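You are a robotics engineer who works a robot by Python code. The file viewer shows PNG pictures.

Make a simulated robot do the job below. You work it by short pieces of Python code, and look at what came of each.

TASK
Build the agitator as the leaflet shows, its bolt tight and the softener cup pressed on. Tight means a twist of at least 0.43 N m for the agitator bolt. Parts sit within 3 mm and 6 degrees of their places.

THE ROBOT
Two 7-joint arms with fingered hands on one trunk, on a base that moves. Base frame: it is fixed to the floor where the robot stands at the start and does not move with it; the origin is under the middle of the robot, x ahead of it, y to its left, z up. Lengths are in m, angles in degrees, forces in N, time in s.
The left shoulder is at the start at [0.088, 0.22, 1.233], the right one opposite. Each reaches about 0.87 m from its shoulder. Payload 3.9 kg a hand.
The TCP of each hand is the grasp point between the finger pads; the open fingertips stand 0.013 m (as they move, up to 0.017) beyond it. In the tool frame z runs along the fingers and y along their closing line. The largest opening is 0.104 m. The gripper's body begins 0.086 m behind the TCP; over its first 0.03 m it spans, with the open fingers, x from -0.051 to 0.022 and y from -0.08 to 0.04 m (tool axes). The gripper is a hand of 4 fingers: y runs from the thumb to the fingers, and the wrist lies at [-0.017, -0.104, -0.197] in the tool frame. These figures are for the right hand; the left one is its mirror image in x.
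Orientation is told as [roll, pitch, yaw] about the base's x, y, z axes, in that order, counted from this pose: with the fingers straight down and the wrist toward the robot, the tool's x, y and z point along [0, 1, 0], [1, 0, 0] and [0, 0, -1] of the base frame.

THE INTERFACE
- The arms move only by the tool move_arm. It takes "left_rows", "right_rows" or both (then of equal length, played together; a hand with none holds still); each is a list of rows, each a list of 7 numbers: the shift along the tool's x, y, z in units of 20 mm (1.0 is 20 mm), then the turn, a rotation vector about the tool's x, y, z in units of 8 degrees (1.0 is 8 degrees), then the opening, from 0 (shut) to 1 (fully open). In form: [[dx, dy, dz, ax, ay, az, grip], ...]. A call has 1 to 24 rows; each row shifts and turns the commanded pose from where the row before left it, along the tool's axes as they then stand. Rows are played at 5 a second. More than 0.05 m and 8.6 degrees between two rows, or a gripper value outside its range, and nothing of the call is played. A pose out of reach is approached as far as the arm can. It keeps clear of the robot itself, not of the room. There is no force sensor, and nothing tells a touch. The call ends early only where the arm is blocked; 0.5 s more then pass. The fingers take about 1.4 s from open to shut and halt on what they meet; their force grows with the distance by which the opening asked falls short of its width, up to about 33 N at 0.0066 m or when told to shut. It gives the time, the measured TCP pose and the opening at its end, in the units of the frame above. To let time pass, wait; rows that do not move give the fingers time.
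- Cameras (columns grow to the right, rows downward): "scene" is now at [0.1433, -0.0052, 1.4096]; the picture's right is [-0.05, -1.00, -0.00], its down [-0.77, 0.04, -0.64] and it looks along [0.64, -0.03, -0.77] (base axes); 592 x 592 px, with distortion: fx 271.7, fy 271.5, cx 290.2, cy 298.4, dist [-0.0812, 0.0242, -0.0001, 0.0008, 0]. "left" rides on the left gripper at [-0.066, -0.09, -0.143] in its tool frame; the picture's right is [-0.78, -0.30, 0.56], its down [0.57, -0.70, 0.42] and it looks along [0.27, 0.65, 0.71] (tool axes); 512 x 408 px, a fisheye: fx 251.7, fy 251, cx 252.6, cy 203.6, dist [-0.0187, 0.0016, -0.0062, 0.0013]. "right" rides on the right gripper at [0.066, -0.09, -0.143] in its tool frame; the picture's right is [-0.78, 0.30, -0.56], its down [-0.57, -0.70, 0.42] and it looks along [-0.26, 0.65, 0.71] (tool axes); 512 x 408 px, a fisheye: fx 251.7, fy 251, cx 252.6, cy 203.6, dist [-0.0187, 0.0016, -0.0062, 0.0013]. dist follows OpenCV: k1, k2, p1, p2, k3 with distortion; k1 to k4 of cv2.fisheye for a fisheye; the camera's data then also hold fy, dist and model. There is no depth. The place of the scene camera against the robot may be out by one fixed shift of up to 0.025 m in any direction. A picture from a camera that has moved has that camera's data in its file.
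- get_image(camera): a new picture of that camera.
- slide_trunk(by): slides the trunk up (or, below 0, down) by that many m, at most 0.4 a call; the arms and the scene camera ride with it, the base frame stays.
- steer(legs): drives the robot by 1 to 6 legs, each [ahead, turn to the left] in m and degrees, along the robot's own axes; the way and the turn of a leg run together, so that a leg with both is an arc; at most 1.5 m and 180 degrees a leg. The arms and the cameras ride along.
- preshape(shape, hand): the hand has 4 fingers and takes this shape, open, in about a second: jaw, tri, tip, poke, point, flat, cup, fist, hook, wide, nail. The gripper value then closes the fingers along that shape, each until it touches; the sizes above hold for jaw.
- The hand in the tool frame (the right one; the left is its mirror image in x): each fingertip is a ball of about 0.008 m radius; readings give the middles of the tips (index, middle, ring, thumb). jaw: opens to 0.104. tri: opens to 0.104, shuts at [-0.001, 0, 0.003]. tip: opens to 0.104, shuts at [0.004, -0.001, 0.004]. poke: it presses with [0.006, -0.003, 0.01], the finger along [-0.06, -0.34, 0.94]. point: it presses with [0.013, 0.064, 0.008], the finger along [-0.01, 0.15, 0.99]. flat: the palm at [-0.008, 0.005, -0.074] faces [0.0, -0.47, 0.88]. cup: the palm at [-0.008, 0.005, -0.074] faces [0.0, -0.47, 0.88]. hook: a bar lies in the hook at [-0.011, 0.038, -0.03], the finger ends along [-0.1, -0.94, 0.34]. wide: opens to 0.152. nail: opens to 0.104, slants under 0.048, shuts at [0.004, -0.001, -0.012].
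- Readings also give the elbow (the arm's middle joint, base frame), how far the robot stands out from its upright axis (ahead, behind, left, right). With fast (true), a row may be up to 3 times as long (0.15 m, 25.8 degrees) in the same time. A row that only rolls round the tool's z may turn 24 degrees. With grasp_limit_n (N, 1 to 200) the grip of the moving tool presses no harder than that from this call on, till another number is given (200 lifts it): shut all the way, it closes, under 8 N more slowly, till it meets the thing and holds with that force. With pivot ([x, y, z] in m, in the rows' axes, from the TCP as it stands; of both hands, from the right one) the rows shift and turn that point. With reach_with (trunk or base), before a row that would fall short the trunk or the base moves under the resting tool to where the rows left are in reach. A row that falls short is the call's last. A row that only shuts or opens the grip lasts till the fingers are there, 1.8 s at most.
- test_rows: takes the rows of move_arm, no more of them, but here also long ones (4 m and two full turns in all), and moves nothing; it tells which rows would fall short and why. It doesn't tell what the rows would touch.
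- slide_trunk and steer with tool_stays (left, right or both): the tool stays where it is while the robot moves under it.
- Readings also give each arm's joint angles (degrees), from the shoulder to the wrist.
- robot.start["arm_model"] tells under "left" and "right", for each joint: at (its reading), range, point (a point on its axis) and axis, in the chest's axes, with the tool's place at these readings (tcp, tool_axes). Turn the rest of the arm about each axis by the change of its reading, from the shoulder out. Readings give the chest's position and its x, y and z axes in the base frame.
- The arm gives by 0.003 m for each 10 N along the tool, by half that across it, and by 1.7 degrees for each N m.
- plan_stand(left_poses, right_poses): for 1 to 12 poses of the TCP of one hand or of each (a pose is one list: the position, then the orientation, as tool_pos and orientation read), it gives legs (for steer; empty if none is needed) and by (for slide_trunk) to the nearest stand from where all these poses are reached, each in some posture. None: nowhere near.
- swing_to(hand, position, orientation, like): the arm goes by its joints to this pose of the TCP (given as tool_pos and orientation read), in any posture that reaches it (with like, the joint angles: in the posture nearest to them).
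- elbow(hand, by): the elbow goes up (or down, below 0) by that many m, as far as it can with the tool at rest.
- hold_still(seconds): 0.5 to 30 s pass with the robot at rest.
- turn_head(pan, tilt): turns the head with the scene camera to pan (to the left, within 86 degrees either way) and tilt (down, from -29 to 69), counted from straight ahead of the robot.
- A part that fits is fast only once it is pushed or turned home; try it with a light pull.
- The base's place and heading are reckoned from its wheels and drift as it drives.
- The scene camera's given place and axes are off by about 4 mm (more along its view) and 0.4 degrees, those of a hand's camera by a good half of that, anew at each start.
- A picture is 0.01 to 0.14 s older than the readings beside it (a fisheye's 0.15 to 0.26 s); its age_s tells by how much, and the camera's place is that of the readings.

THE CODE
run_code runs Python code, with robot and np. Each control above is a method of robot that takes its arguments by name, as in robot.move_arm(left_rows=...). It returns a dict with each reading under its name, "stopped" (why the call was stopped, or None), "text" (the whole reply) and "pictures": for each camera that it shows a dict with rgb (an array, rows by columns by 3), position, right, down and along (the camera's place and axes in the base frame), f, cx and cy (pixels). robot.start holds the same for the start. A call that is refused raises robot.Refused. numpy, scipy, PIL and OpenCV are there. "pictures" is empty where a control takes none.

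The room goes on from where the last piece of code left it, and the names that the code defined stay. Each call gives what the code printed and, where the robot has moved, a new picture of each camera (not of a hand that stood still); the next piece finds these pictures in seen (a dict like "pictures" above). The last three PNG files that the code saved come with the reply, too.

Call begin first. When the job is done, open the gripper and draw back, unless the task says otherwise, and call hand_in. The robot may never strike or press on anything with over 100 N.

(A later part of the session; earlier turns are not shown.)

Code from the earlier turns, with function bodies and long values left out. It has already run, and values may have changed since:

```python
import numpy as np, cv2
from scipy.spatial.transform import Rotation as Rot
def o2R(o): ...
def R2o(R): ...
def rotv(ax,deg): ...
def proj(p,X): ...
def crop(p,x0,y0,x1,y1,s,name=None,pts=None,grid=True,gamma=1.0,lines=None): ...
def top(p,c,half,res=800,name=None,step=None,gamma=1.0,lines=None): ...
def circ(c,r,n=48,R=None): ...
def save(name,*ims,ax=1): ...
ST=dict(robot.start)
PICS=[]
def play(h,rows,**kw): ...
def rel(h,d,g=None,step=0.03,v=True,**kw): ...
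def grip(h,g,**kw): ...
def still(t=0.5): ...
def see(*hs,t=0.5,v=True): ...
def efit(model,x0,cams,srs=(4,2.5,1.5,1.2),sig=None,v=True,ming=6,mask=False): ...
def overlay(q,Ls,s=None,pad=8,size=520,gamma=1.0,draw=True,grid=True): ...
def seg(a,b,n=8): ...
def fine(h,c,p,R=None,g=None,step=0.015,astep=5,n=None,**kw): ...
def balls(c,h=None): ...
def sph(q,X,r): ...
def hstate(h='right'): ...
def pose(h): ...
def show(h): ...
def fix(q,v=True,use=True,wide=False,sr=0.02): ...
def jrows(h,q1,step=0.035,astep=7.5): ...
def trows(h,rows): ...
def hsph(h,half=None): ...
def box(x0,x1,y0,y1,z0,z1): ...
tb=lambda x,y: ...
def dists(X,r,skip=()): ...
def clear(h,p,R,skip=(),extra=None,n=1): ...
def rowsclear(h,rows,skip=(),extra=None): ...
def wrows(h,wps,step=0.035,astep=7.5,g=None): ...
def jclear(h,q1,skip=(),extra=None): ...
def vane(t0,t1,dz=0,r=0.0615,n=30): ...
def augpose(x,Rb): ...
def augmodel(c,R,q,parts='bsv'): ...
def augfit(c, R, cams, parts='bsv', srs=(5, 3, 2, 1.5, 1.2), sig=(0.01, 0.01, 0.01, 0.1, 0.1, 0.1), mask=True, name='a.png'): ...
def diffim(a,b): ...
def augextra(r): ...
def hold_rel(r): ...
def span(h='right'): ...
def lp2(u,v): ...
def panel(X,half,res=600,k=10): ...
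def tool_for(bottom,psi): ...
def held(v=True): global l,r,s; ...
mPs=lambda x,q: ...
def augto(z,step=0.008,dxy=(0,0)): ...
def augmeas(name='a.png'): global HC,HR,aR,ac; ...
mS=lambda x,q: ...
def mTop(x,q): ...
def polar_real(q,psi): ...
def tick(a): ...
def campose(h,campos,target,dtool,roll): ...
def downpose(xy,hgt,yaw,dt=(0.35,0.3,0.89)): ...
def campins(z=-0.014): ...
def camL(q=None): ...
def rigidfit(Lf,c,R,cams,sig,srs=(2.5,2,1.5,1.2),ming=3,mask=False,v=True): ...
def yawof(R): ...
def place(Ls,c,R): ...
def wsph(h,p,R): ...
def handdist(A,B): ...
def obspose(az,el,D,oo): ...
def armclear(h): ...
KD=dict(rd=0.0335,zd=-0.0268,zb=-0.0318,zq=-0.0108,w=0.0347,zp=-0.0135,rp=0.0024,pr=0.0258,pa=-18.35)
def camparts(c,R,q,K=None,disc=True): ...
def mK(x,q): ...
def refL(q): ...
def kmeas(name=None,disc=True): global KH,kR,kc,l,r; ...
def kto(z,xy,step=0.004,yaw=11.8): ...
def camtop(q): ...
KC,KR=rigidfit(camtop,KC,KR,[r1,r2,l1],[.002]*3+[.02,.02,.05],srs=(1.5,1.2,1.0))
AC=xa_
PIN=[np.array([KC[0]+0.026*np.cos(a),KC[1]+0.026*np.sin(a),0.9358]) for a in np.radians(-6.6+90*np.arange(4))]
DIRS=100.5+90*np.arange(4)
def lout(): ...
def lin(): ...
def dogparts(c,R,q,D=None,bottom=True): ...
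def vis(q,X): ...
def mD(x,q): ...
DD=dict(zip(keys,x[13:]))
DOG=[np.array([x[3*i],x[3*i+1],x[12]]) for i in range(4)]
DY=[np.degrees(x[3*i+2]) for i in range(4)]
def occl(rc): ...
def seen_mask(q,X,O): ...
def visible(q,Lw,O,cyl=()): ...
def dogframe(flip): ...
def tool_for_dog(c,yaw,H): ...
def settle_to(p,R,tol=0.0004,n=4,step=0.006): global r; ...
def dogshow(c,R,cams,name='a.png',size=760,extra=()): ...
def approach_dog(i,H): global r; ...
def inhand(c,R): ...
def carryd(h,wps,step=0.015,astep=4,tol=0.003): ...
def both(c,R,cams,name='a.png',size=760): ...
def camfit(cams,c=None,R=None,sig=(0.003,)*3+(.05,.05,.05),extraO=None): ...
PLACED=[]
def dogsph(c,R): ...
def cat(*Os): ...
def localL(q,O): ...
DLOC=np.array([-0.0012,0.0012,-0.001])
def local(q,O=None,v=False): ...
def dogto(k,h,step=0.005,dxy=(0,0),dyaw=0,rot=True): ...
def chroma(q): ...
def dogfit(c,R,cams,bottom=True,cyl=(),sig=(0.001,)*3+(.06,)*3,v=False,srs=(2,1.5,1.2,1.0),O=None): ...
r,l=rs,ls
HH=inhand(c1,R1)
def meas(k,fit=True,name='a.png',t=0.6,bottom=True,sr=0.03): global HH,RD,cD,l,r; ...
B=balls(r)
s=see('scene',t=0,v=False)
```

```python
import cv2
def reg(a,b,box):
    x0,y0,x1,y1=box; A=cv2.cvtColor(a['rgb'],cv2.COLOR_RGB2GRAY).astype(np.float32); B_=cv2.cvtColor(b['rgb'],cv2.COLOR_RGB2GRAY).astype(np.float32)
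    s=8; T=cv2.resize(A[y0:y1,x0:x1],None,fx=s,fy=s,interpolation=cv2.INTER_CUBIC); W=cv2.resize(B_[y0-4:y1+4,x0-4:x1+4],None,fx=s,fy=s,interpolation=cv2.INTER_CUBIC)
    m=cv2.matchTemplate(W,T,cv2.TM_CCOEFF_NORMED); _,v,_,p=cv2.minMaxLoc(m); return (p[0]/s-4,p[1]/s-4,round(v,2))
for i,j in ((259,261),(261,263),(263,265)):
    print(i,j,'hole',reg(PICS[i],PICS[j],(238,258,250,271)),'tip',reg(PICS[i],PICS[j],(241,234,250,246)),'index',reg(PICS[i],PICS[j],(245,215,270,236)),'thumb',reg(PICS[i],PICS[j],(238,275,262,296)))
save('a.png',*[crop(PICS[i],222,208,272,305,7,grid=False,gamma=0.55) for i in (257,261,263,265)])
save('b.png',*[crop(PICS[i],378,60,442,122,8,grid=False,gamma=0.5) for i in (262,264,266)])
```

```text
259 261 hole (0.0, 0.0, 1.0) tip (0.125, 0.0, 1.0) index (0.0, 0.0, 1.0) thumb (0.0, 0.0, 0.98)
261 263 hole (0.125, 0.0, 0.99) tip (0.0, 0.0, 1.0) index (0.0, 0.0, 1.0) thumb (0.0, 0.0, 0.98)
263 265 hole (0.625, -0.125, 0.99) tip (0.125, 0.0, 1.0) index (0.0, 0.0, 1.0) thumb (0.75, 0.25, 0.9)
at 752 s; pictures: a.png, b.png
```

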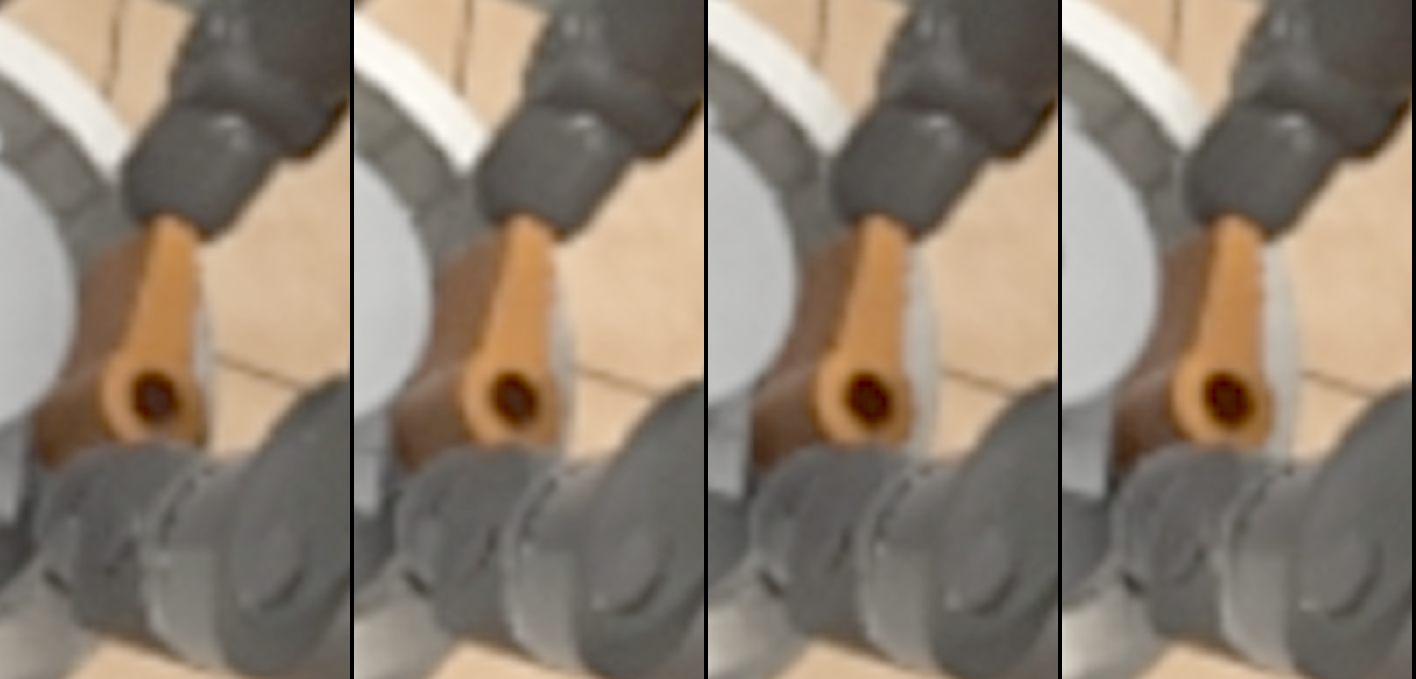

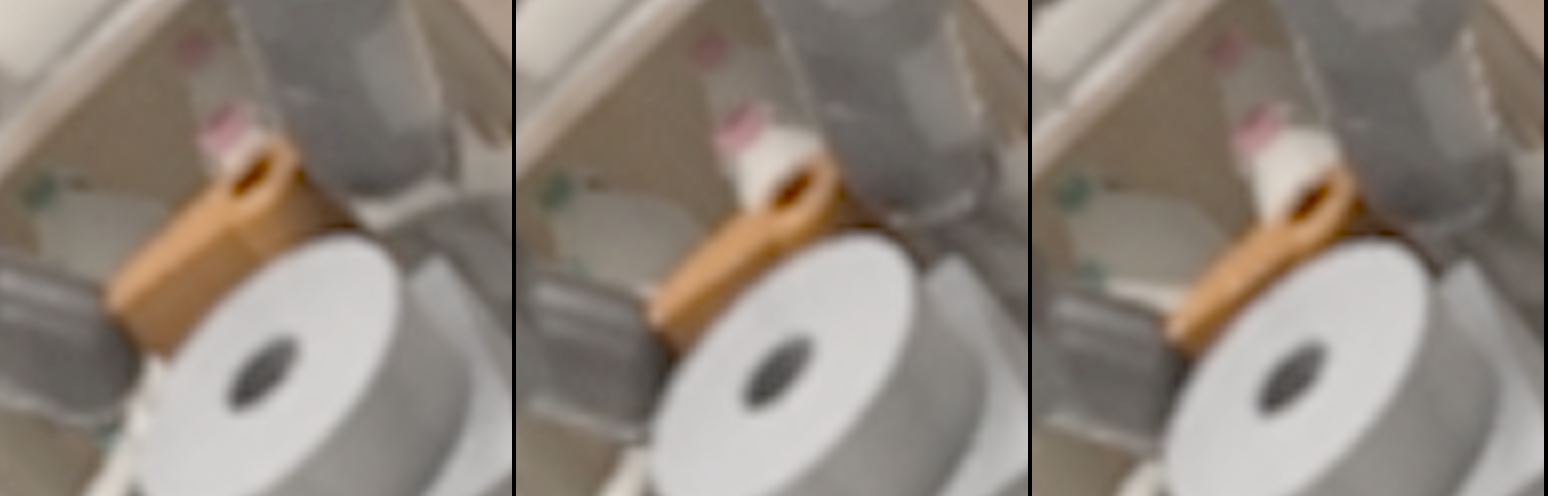

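```python
fine('right',r,r['tp']+[0.0,0.0,0.0015],step=0.0015); meas(3,fit=False); print(ST['right_tool_pos'],reg(PICS[263],r,(238,258,250,271)),reg(PICS[263],r,(238,275,262,296)), 'left: dog',reg(PICS[266],l,(404,78,419,89)),'boss',reg(PICS[266],l,(402,99,418,115)))
```

```text
rigid: bottom-pin [-0.16 -0.53 -1.4 ]
loc [-2.6  0.3  0.3] [-0.8  1.8 -0.9]
hole bottom - pin tip mm [-0.16 -0.53 -1.4 ] axis [-0.041  0.054  0.998] yaw err -0.2 balls z [0.9459, 0.946]
t 753.2 gap 0.0252 tips mm [[7.7, 18.3, 4.5], [-10.9, -3.8, -51.2], [-30.1, -6.5, -58.9], [-0.2, -20.2, 2.2]]
[0.5527, -0.3648, 0.9503] (0.625, -0.125, 0.99) (0.75, 0.125, 0.9) left: dog (0.0, -0.125, 1.0) boss (0.25, -0.25, 1.0)
at 753 s; pictures: scene, a.png
```

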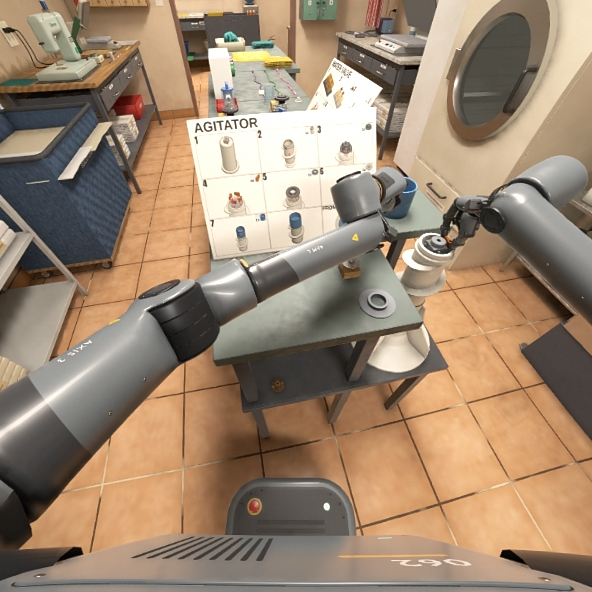

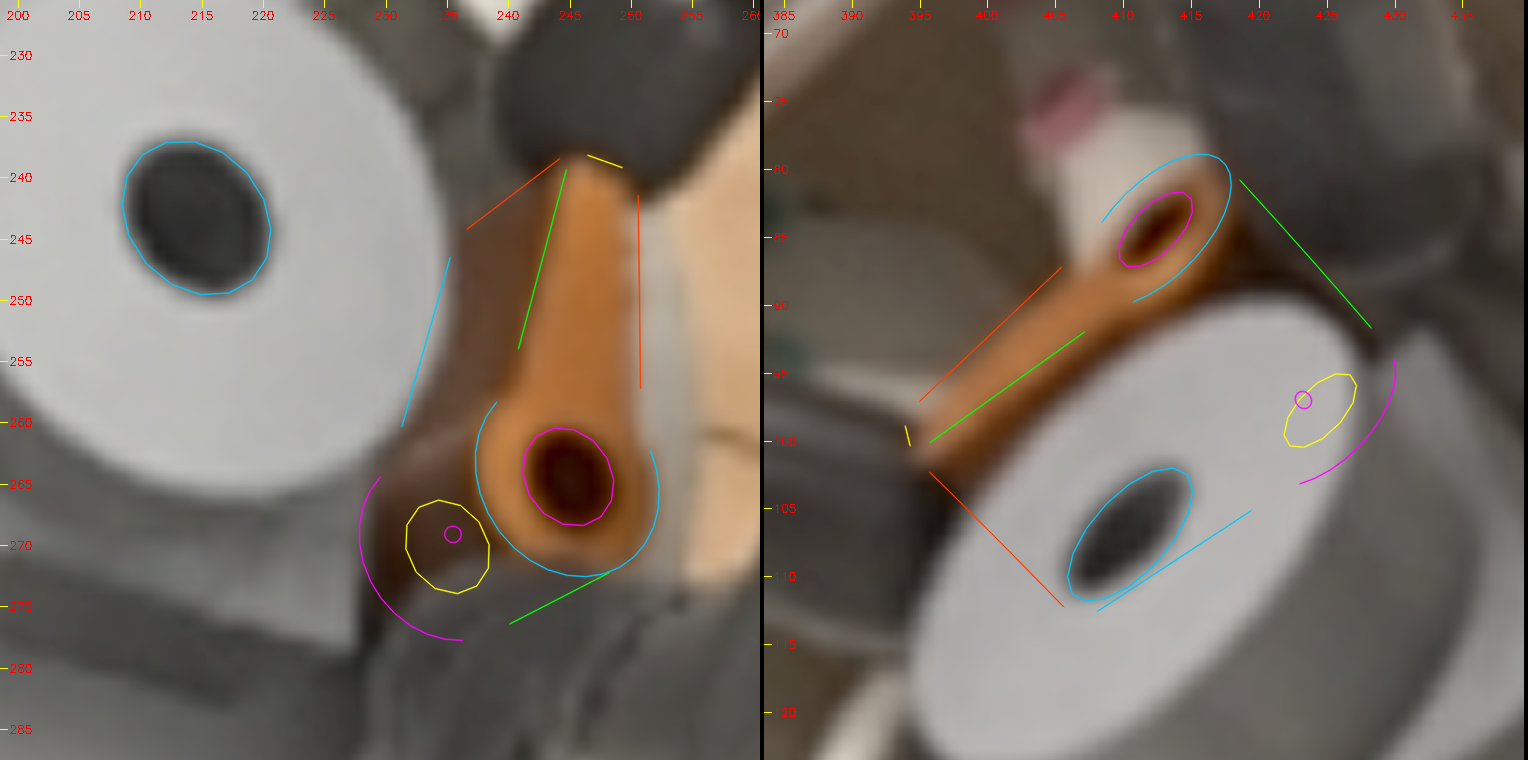

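```python
grip('right',0.285); still(0.8)
r,l=see('right','left',t=0,v=False); O=occl(dict(r,tp=r['tp']-DLOC)); r,l=local(r,O),local(l,O); hstate()
def seatpose(k): return np.array([PIN[k][0],PIN[k][1],0.921+DD['H']]),rotv([0,0,1],DIRS[k])
c,R=seatpose(3)
save('a.png',*[overlay(q,place(dogparts(c,R,q,bottom=False),c,R)[:5]+[circ(KC,0.0046,16)],size=760,gamma=0.6,pad=16) for q in (r,l)])
```

```text
right gap 0.0277 tips [[0.0093, 0.0204, 0.0038], [-0.0109, -0.0038, -0.0512], [-0.0301, -0.0065, -0.0589], [-0.0004, -0.0208, 0.0023]]
t 755.2 gap 0.0272 tips mm [[9.3, 20.4, 3.8], [-10.9, -3.8, -51.2], [-30.1, -6.5, -58.9], [-0.4, -21.9, 3.8]]
at 755 s; pictures: scene, a.png
```

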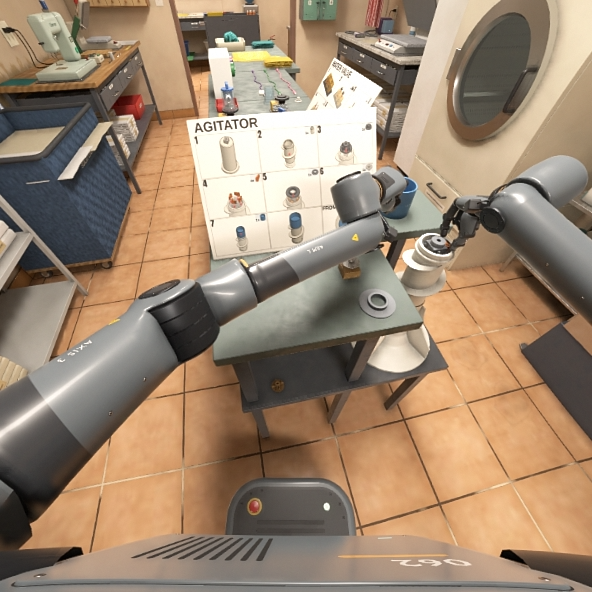

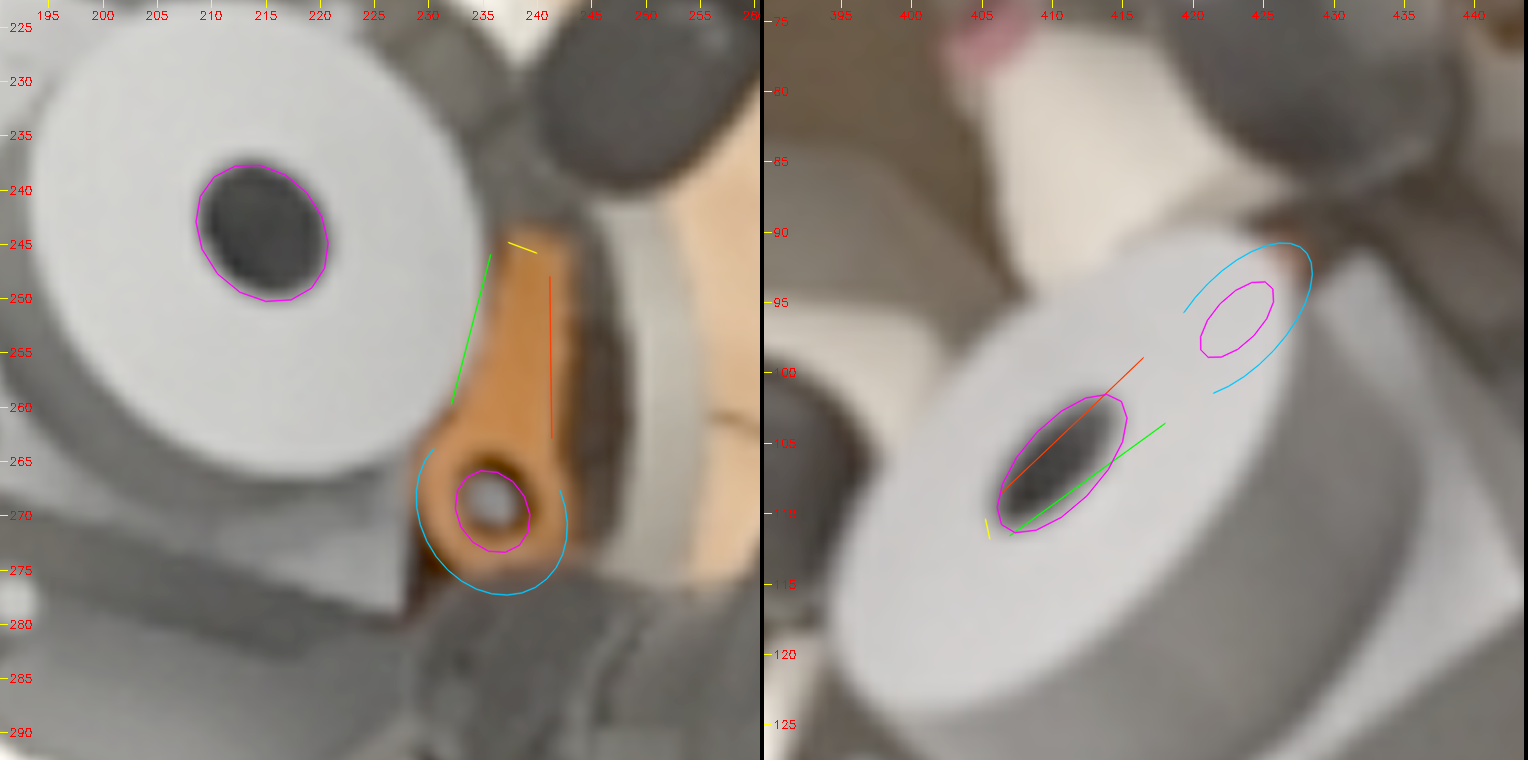

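```python
rel('right',[0,0,0.012],step=0.004,v=False); rel('right',[0.01,-0.02,0.012],step=0.015)
r,l=see('right','left',t=0.6,v=False); O=cat(occl(dict(r,tp=r['tp']-DLOC)),dogsph(*seatpose(3))); r,l=local(r,O),local(l,O); print(r['loc'],l['loc'])
def seatfit(k,cams,c=None,R=None):
    if c is None: c,R=seatpose(k)
    O=occl(r); L0={}; cs=[]
    cyl=[(KC,0.0165,0.9,0.9491)]
    for q in cams:
        P_=place(dogparts(c,R,q,bottom=False)[:5],c,R); qc=chroma(q)
        L0[id(qc)]=[(L-c)@R for L in visible(q,P_[1:],O,cyl)]
        if L0[id(qc)]: cs.append(qc)
    c,R=rigidfit(lambda q:L0[id(q)],c,R,cs,(0.0005,0.0005,0.001,0.01,0.01,0.15),srs=(3,2,1.5,1.2),v=False)
    print('dog on pin',k,'top centre - nominal mm',((c-seatpose(k)[0])*1000).round(2),'yaw err %.1f'%((np.degrees(np.arctan2(R[1,0],R[0,0]))-DIRS[k]+180)%360-180)); return c,R
c,R=seatfit(3,[r])
save('a.png',overlay(r,place(dogparts(c,R,r,bottom=False),c,R)[:5]+[circ(KC,0.0046,16)],size=760,gamma=0.6,pad=12),top(r,[KC[0],KC[1],0.9362],0.045,res=760))
```

```text
right pos [ 0.5648 -0.3855  0.9713] ori [ 1.  -2.3 -2.6] gap 0.0299 q [29.6, 65.4, -18.7, 100.4, 53.5, -69.2, 30.9] elb [ 0.118 -0.47   1.069] t 757.2
[-0.0024  0.0002  0.0001] [-0.0014  0.0018 -0.0009]
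dog on pin 3 top centre - nominal mm [-0.62  0.07 -0.94] yaw err 1.3
at 758 s; pictures: scene, right, a.png
```

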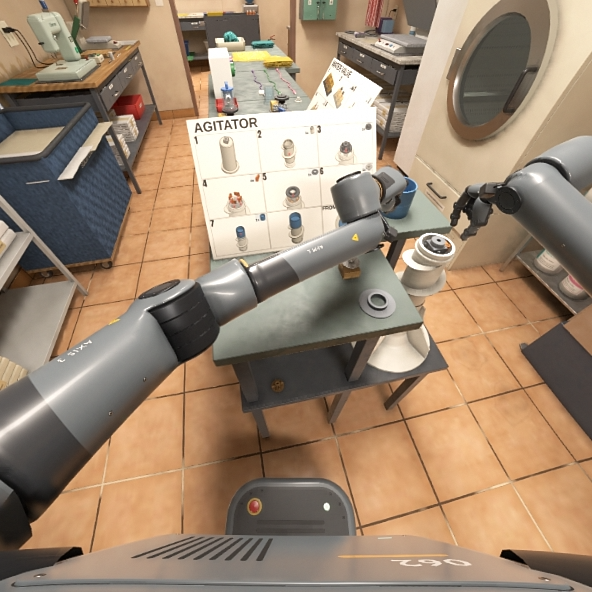

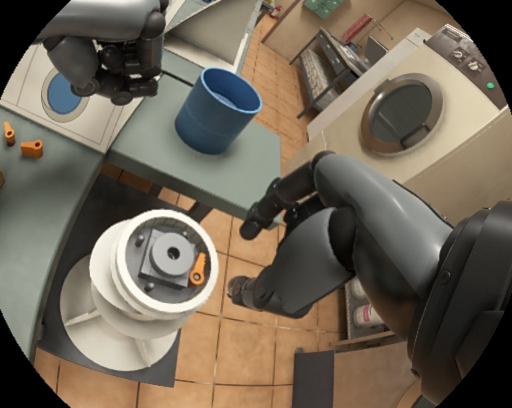

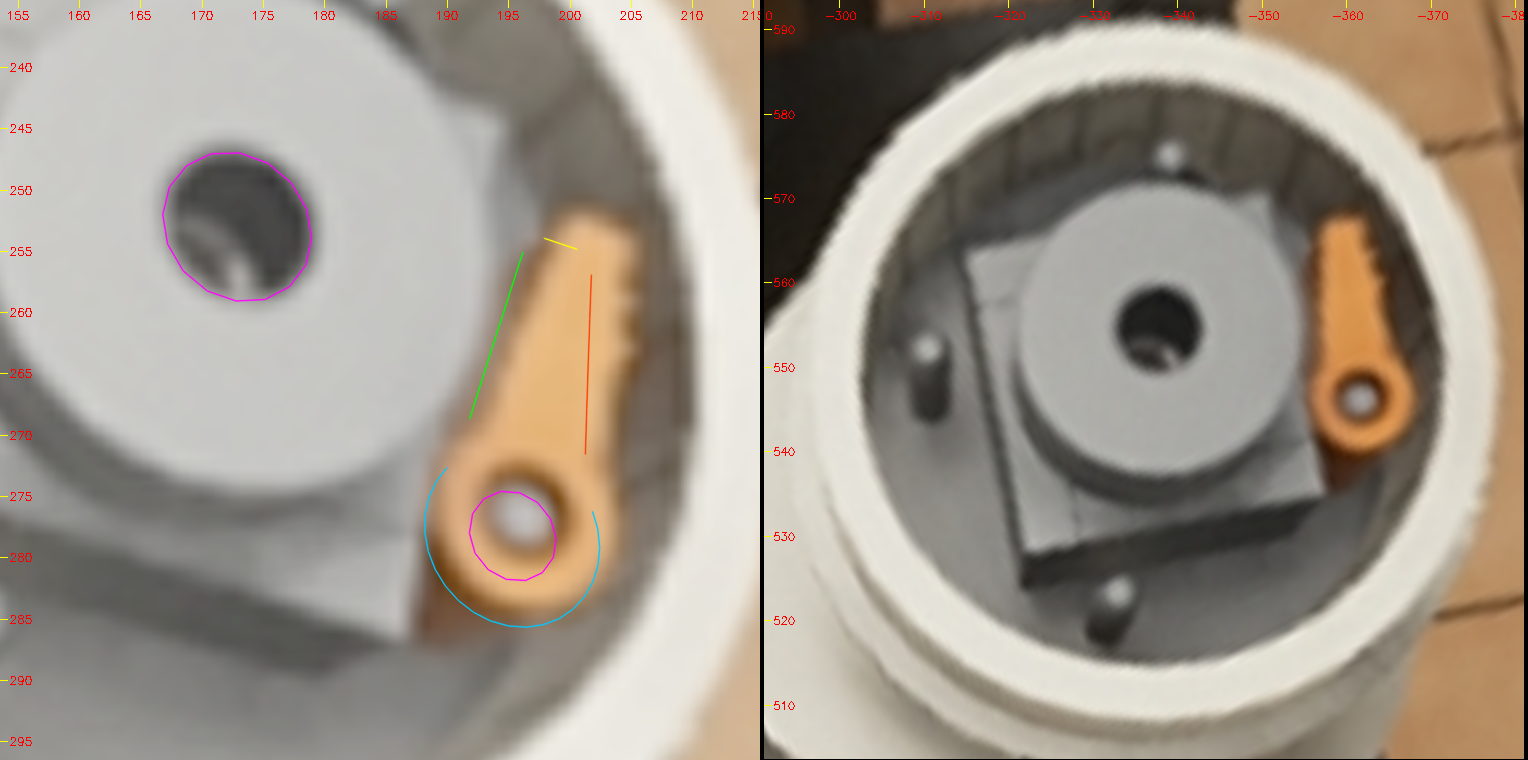

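```python
def camyaw(q,O):
    w=KD['w']/2; L=[]
    d=KR.T@(q['position']-KC)
    for k in range(4):
        Rk=rotv([0,0,1],90*k)
        if (d-Rk[:,0]*w)@Rk[:,0]>0.02: L+=place([seg([w,-w*0.9,KD['zq']],[w,w*0.9,KD['zq']],14)@Rk.T],KC,KR)
    L=[X-KC for X in visible(q,L,O,[(KC,0.0150,0.9,KC[2]-0.0005)])]
    x=efit(lambda x,qq:[X@rotv([0,0,1],np.degrees(x[2])).T+KC+[x[0],x[1],0] for X in L],[0,0,0],[q],srs=(2,1.5,1.2),sig=(0.001,0.001,0.05),v=False,ming=4)
    return np.degrees(x[2])+np.degrees(np.arctan2(KR[1,0],KR[0,0]))
def seatfit(k,cams,yaws=(-9,-5,0,5),v=True):
    best=None; O=occl(r); cyl=[(KC,0.0165,0.9,0.9491)]
    def score(c,R):
        s=0
        for q in cams:
            im=q['rgb'].astype(np.float32); o=im[...,0]-im[...,2]
            for Lm,sg in ((np.array([[x,y*(0.0036-0.0021*(x-0.004)/0.0165),0] for x in np.linspace(0.005,0.0195,12) for y in(-1,0,1)]),1),(np.array([[x,y*(0.0056-0.0021*(x-0.004)/0.0165),0] for x in np.linspace(0.007,0.0195,12) for y in(-1,1)]),-1)):
                uv=np.array([proj(q,X) for X in Lm@R.T+c],np.float32)[:,:2]; s+=sg*cv2.remap(o,uv[:,:1].copy(),uv[:,1:].copy(),cv2.INTER_LINEAR).mean()
        return s
    c0=seatpose(k)[0]
    sc=[(score(c0+[0,0,dz],rotv([0,0,1],DIRS[k]+a)),a,dz) for a in range(-16,17) for dz in (0,0.001)]; _,a,dz=max(sc)
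    c,R=c0+[0,0,dz],rotv([0,0,1],DIRS[k]+a)
    L0={id(q):[(L-c)@R for L in visible(q,place(dogparts(c,R,q,bottom=False)[:5],c,R),O,cyl)] for q in cams}
    c,R=rigidfit(lambda q:L0[id(q)],c,R,[q for q in cams if L0[id(q)]],(0.0005,0.0005,0.001,0.005,0.005,0.1),srs=(1.8,1.5,1.2,1.0),v=False)
    e=(np.degrees(np.arctan2(R[1,0],R[0,0]))-DIRS[k]+180)%360-180
    if v: print('dog on pin',k,'top centre - nominal mm',((c-c0)*1000).round(2),'coarse',a,'yaw err %.1f'%e)
    return c,R
c,R=seatfit(3,[r]); print('cam yaw',camyaw(r,O),camyaw(l,O))
# leaflet close-ups seen so far
cand=[]
for q in PICS:
    if q['cam']!='scene' and 'position' in q: cand.append(q['id'])
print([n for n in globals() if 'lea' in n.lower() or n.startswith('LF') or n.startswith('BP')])
save('a.png',overlay(r,place(dogparts(c,R,r,bottom=False),c,R)[:5]+[circ(KC,0.0046,16)],size=760,gamma=0.9,pad=12))
```

```text
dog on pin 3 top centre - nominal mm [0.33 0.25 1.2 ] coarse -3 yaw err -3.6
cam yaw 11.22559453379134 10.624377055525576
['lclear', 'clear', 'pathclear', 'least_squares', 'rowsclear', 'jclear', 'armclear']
at 758 s; pictures: a.png
```

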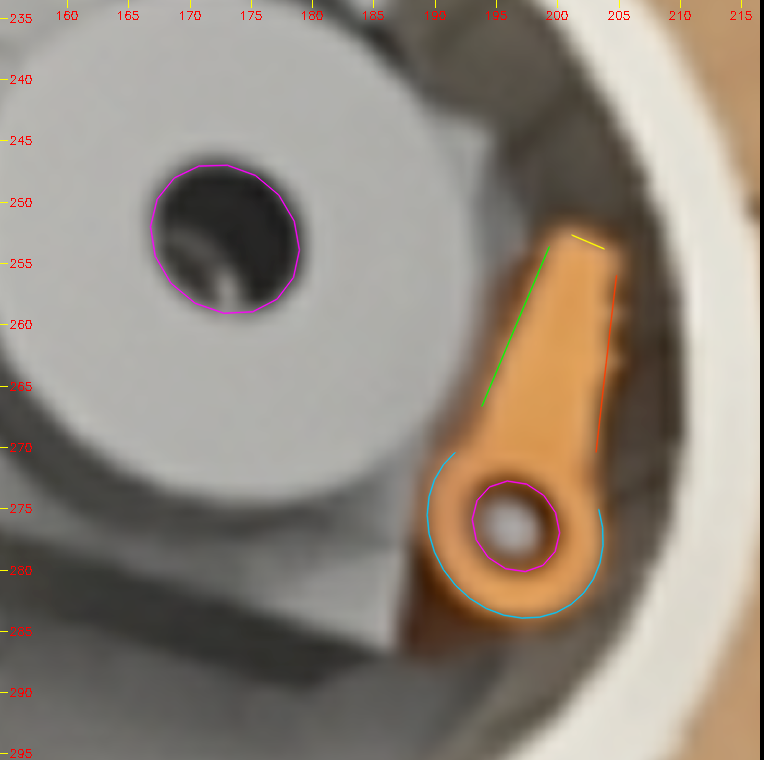

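```python
PLACED.append((c,R)); SEAT={3:(c,R)}
lout()
DEPTH=0.001; DH=dogframe(1); print(DH)
p,R=tool_for_dog(DOG[2],DY[2],DH); print(p,R2o(R))
p0,R0=pose('right')
rows=wrows('right',[([p0[0],p0[1],0.995],R0),([p[0]-0.02,p[1],0.995],R),(p+[0,0,0.03],R),(p,R)],g=0.30); print(rowsclear('right',rows,skip=('table',))); trows('right',rows)
print(clear('right',p,R,skip=('table',)))
for i in range(4):
    for f in (0,1):
        pp,RR=tool_for_dog(DOG[i],DY[i],dogframe(f)); print(i,f,R2o(RR).round(0),clear('right',pp,RR,skip=('table',)))
```

```text
left pos [0.4658 0.0969 1.033 ] ori [ -0.3 -10.  -34.6] gap 0.0 q [37.7, 55.2, -27.5, 129.7, 54.4, -73.2, 29.9] elb [0.165 0.431 1.052] t 761.3
(array([0.0057, 0.0061, 0.0028]), array([[-0.2066, -0.9784,  0.0051],
       [-0.9781,  0.2066,  0.0244],
       [-0.0249, -0.    , -0.9997]]))
[ 0.5765 -0.1549  0.899 ] [ -0.1051   0.0065 -63.5796]
{'post': 0.032, 'boss': 0.032, 'bolt': 0.015}
13 every row is in reach
('bolt', 0.015)
0 0 [ -1.   2. -50.] ('bolt', 0.014)
0 1 [ -1.   2. 130.] ('bolt', 0.039)
1 0 [-1.  2. 63.] ('leaflet', 0.004)
1 1 [  -1.    2. -117.] ('leaflet', -0.018)
2 0 [ -1.   2. 119.] ('leaflet', 0.013)
2 1 [ -1.   2. -61.] ('bolt', 0.015)
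3 0 [-1.  2.  3.] ('ring', 0.024)
3 1 [  -1.    2. -177.] ('bolt', 0.002)
at 761 s; pictures: scene, left
```

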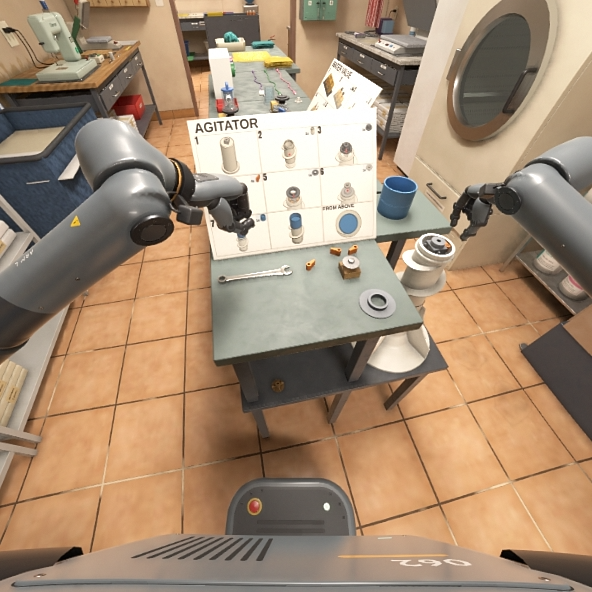

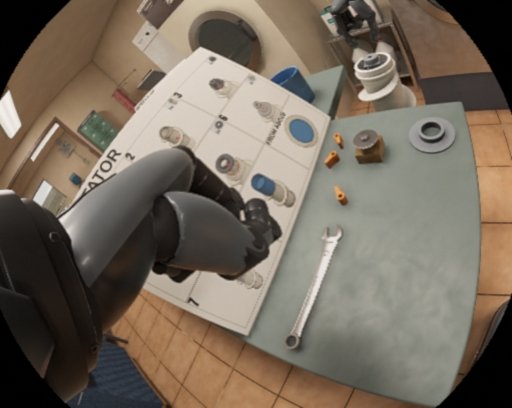

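```python
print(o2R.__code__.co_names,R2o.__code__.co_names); print(R0)
R0=np.array([[0,1,0],[1,0,0],[0,0,-1.]])
print(ST['right_orientation'],R2o(pose('right')[1]))
import types,dis
# which of my short scratch names do helper functions read as globals?
used={}
def gl(code):
    s={i.argval for i in dis.get_instructions(code) if i.opname=='LOAD_GLOBAL'}
    for k_ in code.co_consts:
        if isinstance(k_,types.CodeType): s|=gl(k_)
    return s
for n_,f_ in list(globals().items()):
    if isinstance(f_,types.FunctionType) and f_.__globals__ is globals():
        for v_ in gl(f_.__code__):
            if v_ in globals() and not callable(globals()[v_]) and not isinstance(globals()[v_],types.ModuleType): used.setdefault(v_,[]).append(n_)
print({k_:v_[:4] for k_,v_ in used.items()})
r=fix(PICS[-2] if PICS[-2]['cam']=='right' else PICS[-1]); l=fix(PICS[272] if PICS[272]['cam']=='left' else PICS[273])
O=cat(occl(r),dogsph(*SEAT[3])); DLOC=np.zeros(3); r,l=local(r,O),local(l,O); print(r['loc'],l['loc'])
c,R=seatfit(3,[r]); print('cam yaw',camyaw(r,O),camyaw(l,O))
```

```text
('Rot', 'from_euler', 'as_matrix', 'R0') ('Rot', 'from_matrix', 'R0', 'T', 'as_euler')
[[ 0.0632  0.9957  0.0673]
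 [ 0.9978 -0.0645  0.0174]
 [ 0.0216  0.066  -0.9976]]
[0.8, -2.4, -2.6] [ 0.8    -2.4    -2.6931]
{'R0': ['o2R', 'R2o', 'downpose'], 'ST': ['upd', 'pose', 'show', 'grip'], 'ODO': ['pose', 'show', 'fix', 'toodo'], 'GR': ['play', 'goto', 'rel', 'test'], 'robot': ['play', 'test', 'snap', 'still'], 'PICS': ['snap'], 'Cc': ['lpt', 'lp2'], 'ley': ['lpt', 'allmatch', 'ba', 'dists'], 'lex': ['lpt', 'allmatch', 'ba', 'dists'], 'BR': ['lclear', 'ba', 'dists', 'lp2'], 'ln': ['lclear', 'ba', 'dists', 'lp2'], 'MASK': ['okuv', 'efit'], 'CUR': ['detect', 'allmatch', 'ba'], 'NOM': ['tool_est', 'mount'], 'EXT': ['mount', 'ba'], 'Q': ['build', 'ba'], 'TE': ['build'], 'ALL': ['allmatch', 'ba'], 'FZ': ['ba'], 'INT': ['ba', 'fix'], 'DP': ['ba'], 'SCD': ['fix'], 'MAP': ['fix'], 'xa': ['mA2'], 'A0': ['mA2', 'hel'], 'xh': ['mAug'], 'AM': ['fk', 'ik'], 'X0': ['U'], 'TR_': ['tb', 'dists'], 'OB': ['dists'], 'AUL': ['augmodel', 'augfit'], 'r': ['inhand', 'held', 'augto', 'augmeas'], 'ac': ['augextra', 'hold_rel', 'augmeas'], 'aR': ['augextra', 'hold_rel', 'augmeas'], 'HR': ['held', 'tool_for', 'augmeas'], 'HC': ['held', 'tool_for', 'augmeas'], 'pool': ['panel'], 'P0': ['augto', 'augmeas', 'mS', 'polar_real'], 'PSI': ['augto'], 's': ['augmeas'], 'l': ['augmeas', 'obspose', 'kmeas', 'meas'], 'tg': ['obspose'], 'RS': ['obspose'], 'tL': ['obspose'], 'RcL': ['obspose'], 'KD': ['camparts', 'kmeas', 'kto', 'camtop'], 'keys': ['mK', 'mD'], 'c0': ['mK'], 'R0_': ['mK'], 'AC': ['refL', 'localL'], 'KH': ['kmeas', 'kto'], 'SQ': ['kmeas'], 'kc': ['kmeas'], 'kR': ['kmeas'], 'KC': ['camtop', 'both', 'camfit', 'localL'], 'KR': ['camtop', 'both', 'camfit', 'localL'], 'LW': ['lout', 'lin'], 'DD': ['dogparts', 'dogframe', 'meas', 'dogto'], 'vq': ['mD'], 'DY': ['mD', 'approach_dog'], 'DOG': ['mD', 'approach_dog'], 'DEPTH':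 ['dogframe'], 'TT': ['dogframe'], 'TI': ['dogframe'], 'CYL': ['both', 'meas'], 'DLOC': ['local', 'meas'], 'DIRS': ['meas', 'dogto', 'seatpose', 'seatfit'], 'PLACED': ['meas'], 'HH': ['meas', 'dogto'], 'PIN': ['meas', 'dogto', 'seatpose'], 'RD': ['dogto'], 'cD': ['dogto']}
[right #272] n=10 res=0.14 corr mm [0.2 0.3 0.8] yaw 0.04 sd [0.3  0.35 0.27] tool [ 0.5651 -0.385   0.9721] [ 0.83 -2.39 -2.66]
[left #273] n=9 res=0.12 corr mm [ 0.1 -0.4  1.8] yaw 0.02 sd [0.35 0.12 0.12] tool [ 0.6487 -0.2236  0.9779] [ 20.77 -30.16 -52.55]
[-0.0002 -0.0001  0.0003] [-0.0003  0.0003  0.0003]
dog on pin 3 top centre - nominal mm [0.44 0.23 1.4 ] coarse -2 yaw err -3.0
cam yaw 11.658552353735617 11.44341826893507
at 761 s; pictures: none, as the robot has not moved
```

```python
_RREF=np.array([[0,1,0],[1,0,0],[0,0,-1.]])
_t=o2R([10,20,30])
def o2R(o): return Rot.from_euler('xyz',o,degrees=True).as_matrix()@_RREF
def R2o(R): return Rot.from_matrix(R@_RREF.T).as_euler('xyz',degrees=True)
print(np.abs(_t-o2R([10,20,30])).max(),R2o(_t))
PLACED[:]=[(c,R)]; SEAT={3:(c,R)}
DH=dogframe(1)
def approach_dog(i,H,via=0.995,hz=0.012):
    global r
    p,R=tool_for_dog(DOG[i],DY[i],H); pa,Ra=pose('right')
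    rows=wrows('right',[([pa[0],pa[1],max(pa[2],via)],Ra),([p[0]-0.02,p[1],via],R),(p+[0,0,0.03],R)],g=0.30); print(rowsclear('right',rows)); play('right',rows); show('right'); print(armclear('right'))
    r=see('right',t=1.0); settle_to(p+[0,0,hz],R,n=2); hstate(); return p,R
gp,gR=approach_dog(2,DH)
l=see('left',t=0)
dogshow(DOG[2],rotv([0,0,1],DY[2]),[r,l])
```

```text
0.0 [10. 20. 30.]
{'post': 0.033, 'boss': 0.033, 'bolt': 0.02}
right pos [ 0.5769 -0.156   0.9318] ori [  0.6  -1.3 -64.8] gap 0.0304 q [74.7, 40.7, -75.1, 86.9, 52.1, -104.5, 123.6] elb [ 0.274 -0.324  1.14 ] t 764.2
('leaflet', 0.143)
[right #274] n=28 res=0.09 corr mm [ 0.2 -0.6 -0.3] yaw -0.01 sd [0.04 0.05 0.07] tool [ 0.576  -0.1562  0.9323] [  0.68  -1.24 -64.78]
settled, err mm [-0.7   0.95  0.88] deg [-0.21  0.31  0.25] sd [0.04 0.05 0.07]
t 767.8 gap 0.0304 tips mm [[9.5, 22.8, 3.8], [-11.6, -4.2, -46.2], [-30.0, -6.9, -54.2], [0.0, -23.9, 3.7]]
[left #277] n=47 res=0.11 corr mm [-0.6  0.4  0.8] yaw 0.03 sd [0.17 0.13 0.13] tool [0.4661 0.0977 1.0335] [ -0.26  -9.97 -34.65]
at 768 s; pictures: scene, right, a.png
```

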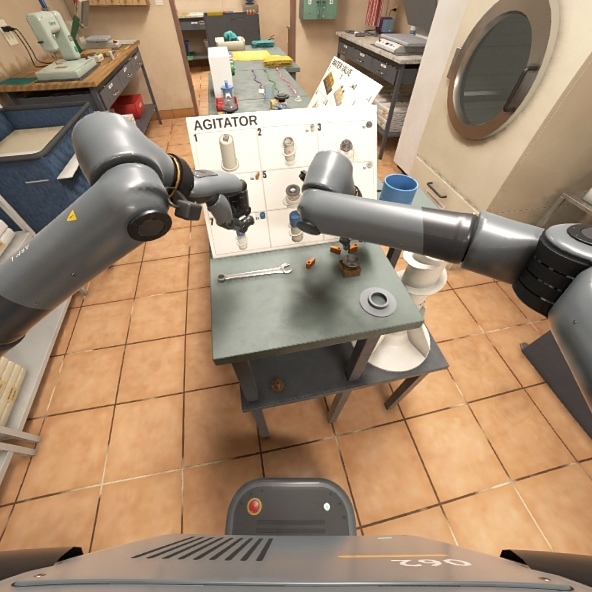

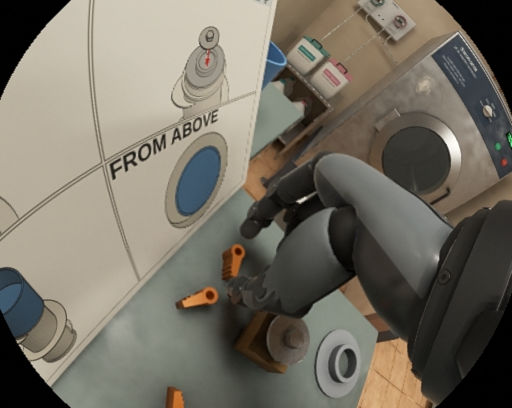

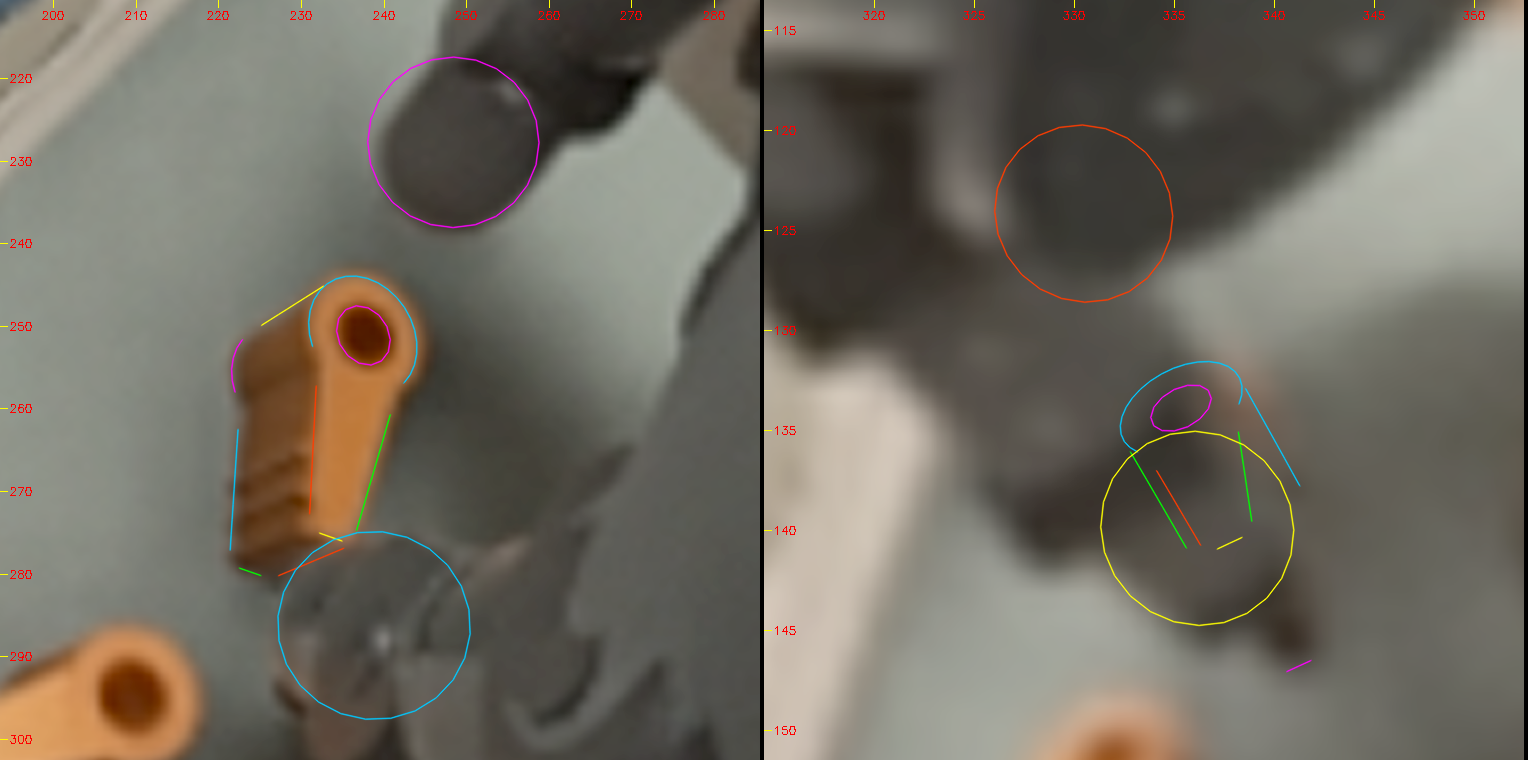

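```python
settle_to(gp+[0,0,0.004],gR,n=1); settle_to(gp,gR,n=4,step=0.003); hstate()
B=balls(r); Rd=rotv([0,0,1],DY[2]); print('balls in dog frame mm',((B[0]-DOG[2])@Rd*1000).round(1),((B[3]-DOG[2])@Rd*1000).round(1))
s=see('scene',t=0,v=False)
dogshow(DOG[2],Rd,[r,s])
```

```text
settled, err mm [-0.01 -0.59 -1.11] deg [ 0.22  0.01 -0.05] sd [0.07 0.1  0.09]
settled, err mm [0.27 0.01 0.19] deg [ 0.19 -0.45  0.39] sd [0.06 0.08 0.08]
t 773.2 gap 0.0304 tips mm [[9.5, 22.8, 3.8], [-11.6, -4.2, -46.2], [-30.0, -6.9, -54.2], [0.0, -23.9, 3.7]]
balls in dog frame mm [-17.3  -0.7  -0.3] [30.3 -0.7 -1.5]
at 773 s; pictures: scene, right, a.png
```

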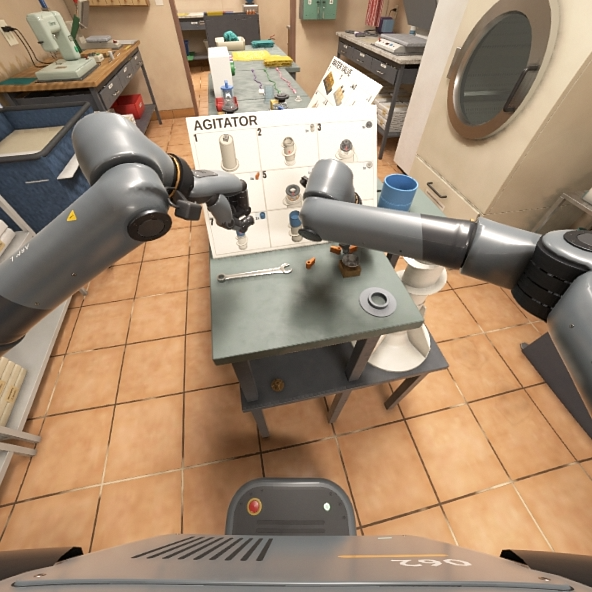

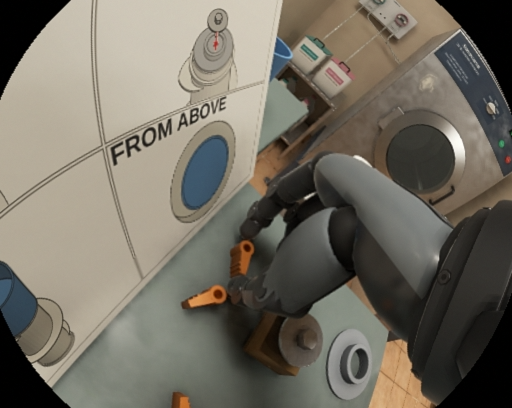

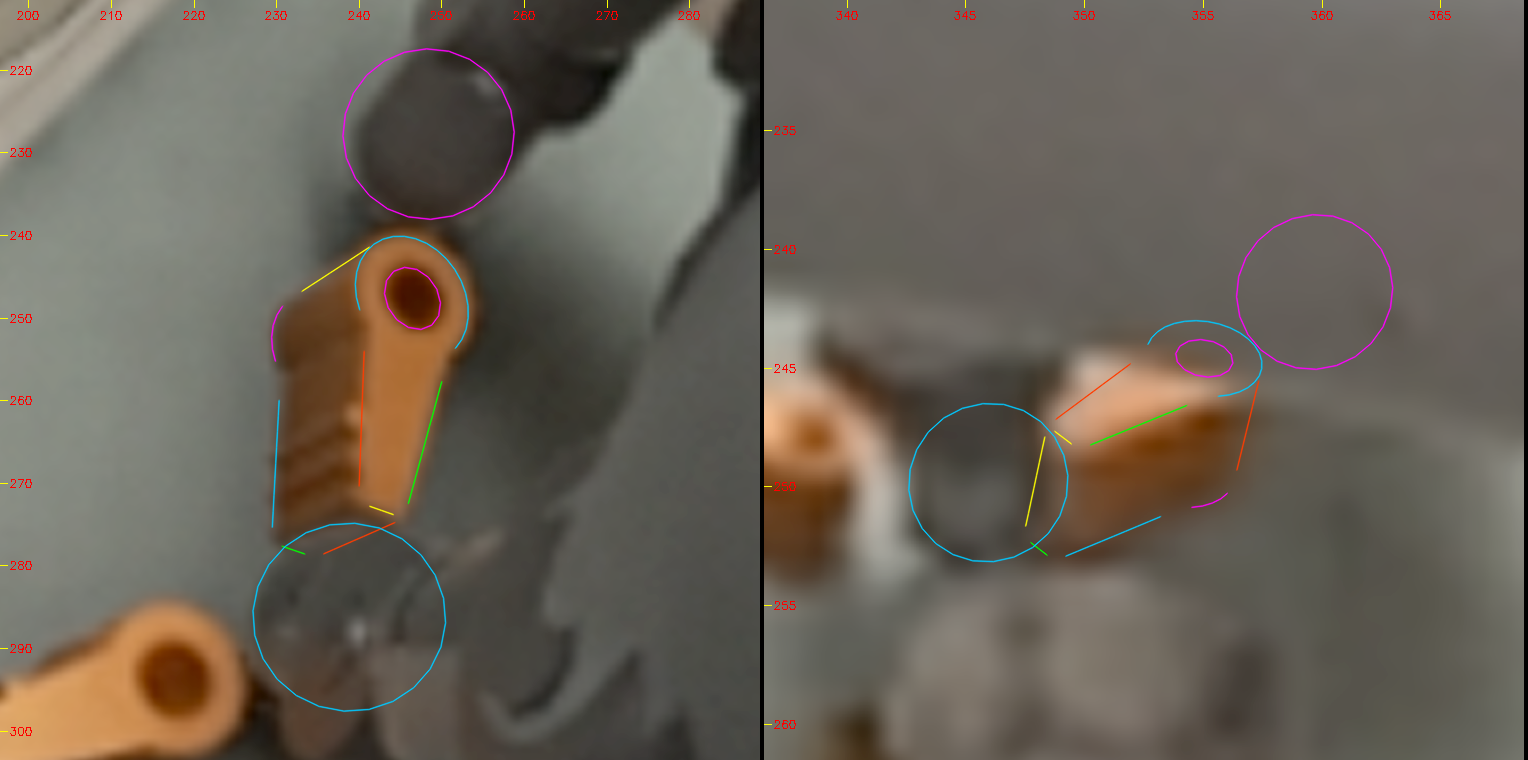

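```python
def testlift(i):
    global r,HH
    Rd=rotv([0,0,1],DY[i]); HH=inhand(DOG[i],Rd); q0=r
    grip('right',0.0,grasp_limit_n=3); still(1.0); r=see('right',t=0); hstate(); q1=r
    rel('right',[0,0,0.005],step=0.003,v=False); still(2.5); r=see('right',t=0); hstate()
    c=r['tp']+r['tR']@HH[0]; R=r['tR']@HH[1]
    save('a.png',*[overlay(q,place(dogparts(q['tp']+q['tR']@HH[0],q['tR']@HH[1],q),q['tp']+q['tR']@HH[0],q['tR']@HH[1]),size=700,gamma=0.7,pad=14) for q in (q1,r)])
testlift(2)
```

```text
right gap 0.0218 tips [[0.0074, 0.0177, 0.0043], [-0.011, -0.0043, -0.0497], [-0.0306, -0.008, -0.0577], [-0.0005, -0.0213, 0.0028]]
[right #284] n=22 res=0.10 corr mm [ 0.7 -0.8  0.4] yaw -0.03 sd [0.06 0.08 0.08] tool [ 0.5768 -0.1548  0.8993] [  0.79  -1.41 -64.19]
t 775.3 gap 0.0214 tips mm [[7.4, 17.7, 4.3], [-11.5, -4.2, -51.4], [-30.4, -7.4, -59.8], [-0.5, -21.3, 2.8]]
[right #285] n=22 res=0.10 corr mm [ 0.8 -1.   1.1] yaw -0.04 sd [0.05 0.06 0.06] tool [ 0.5771 -0.1549  0.9045] [  0.79  -1.41 -64.18]
t 778.5 gap 0.0214 tips mm [[7.4, 17.7, 4.3], [-11.5, -4.2, -51.4], [-30.4, -7.4, -59.8], [-0.5, -21.3, 2.8]]
at 779 s; pictures: scene, right, a.png
```

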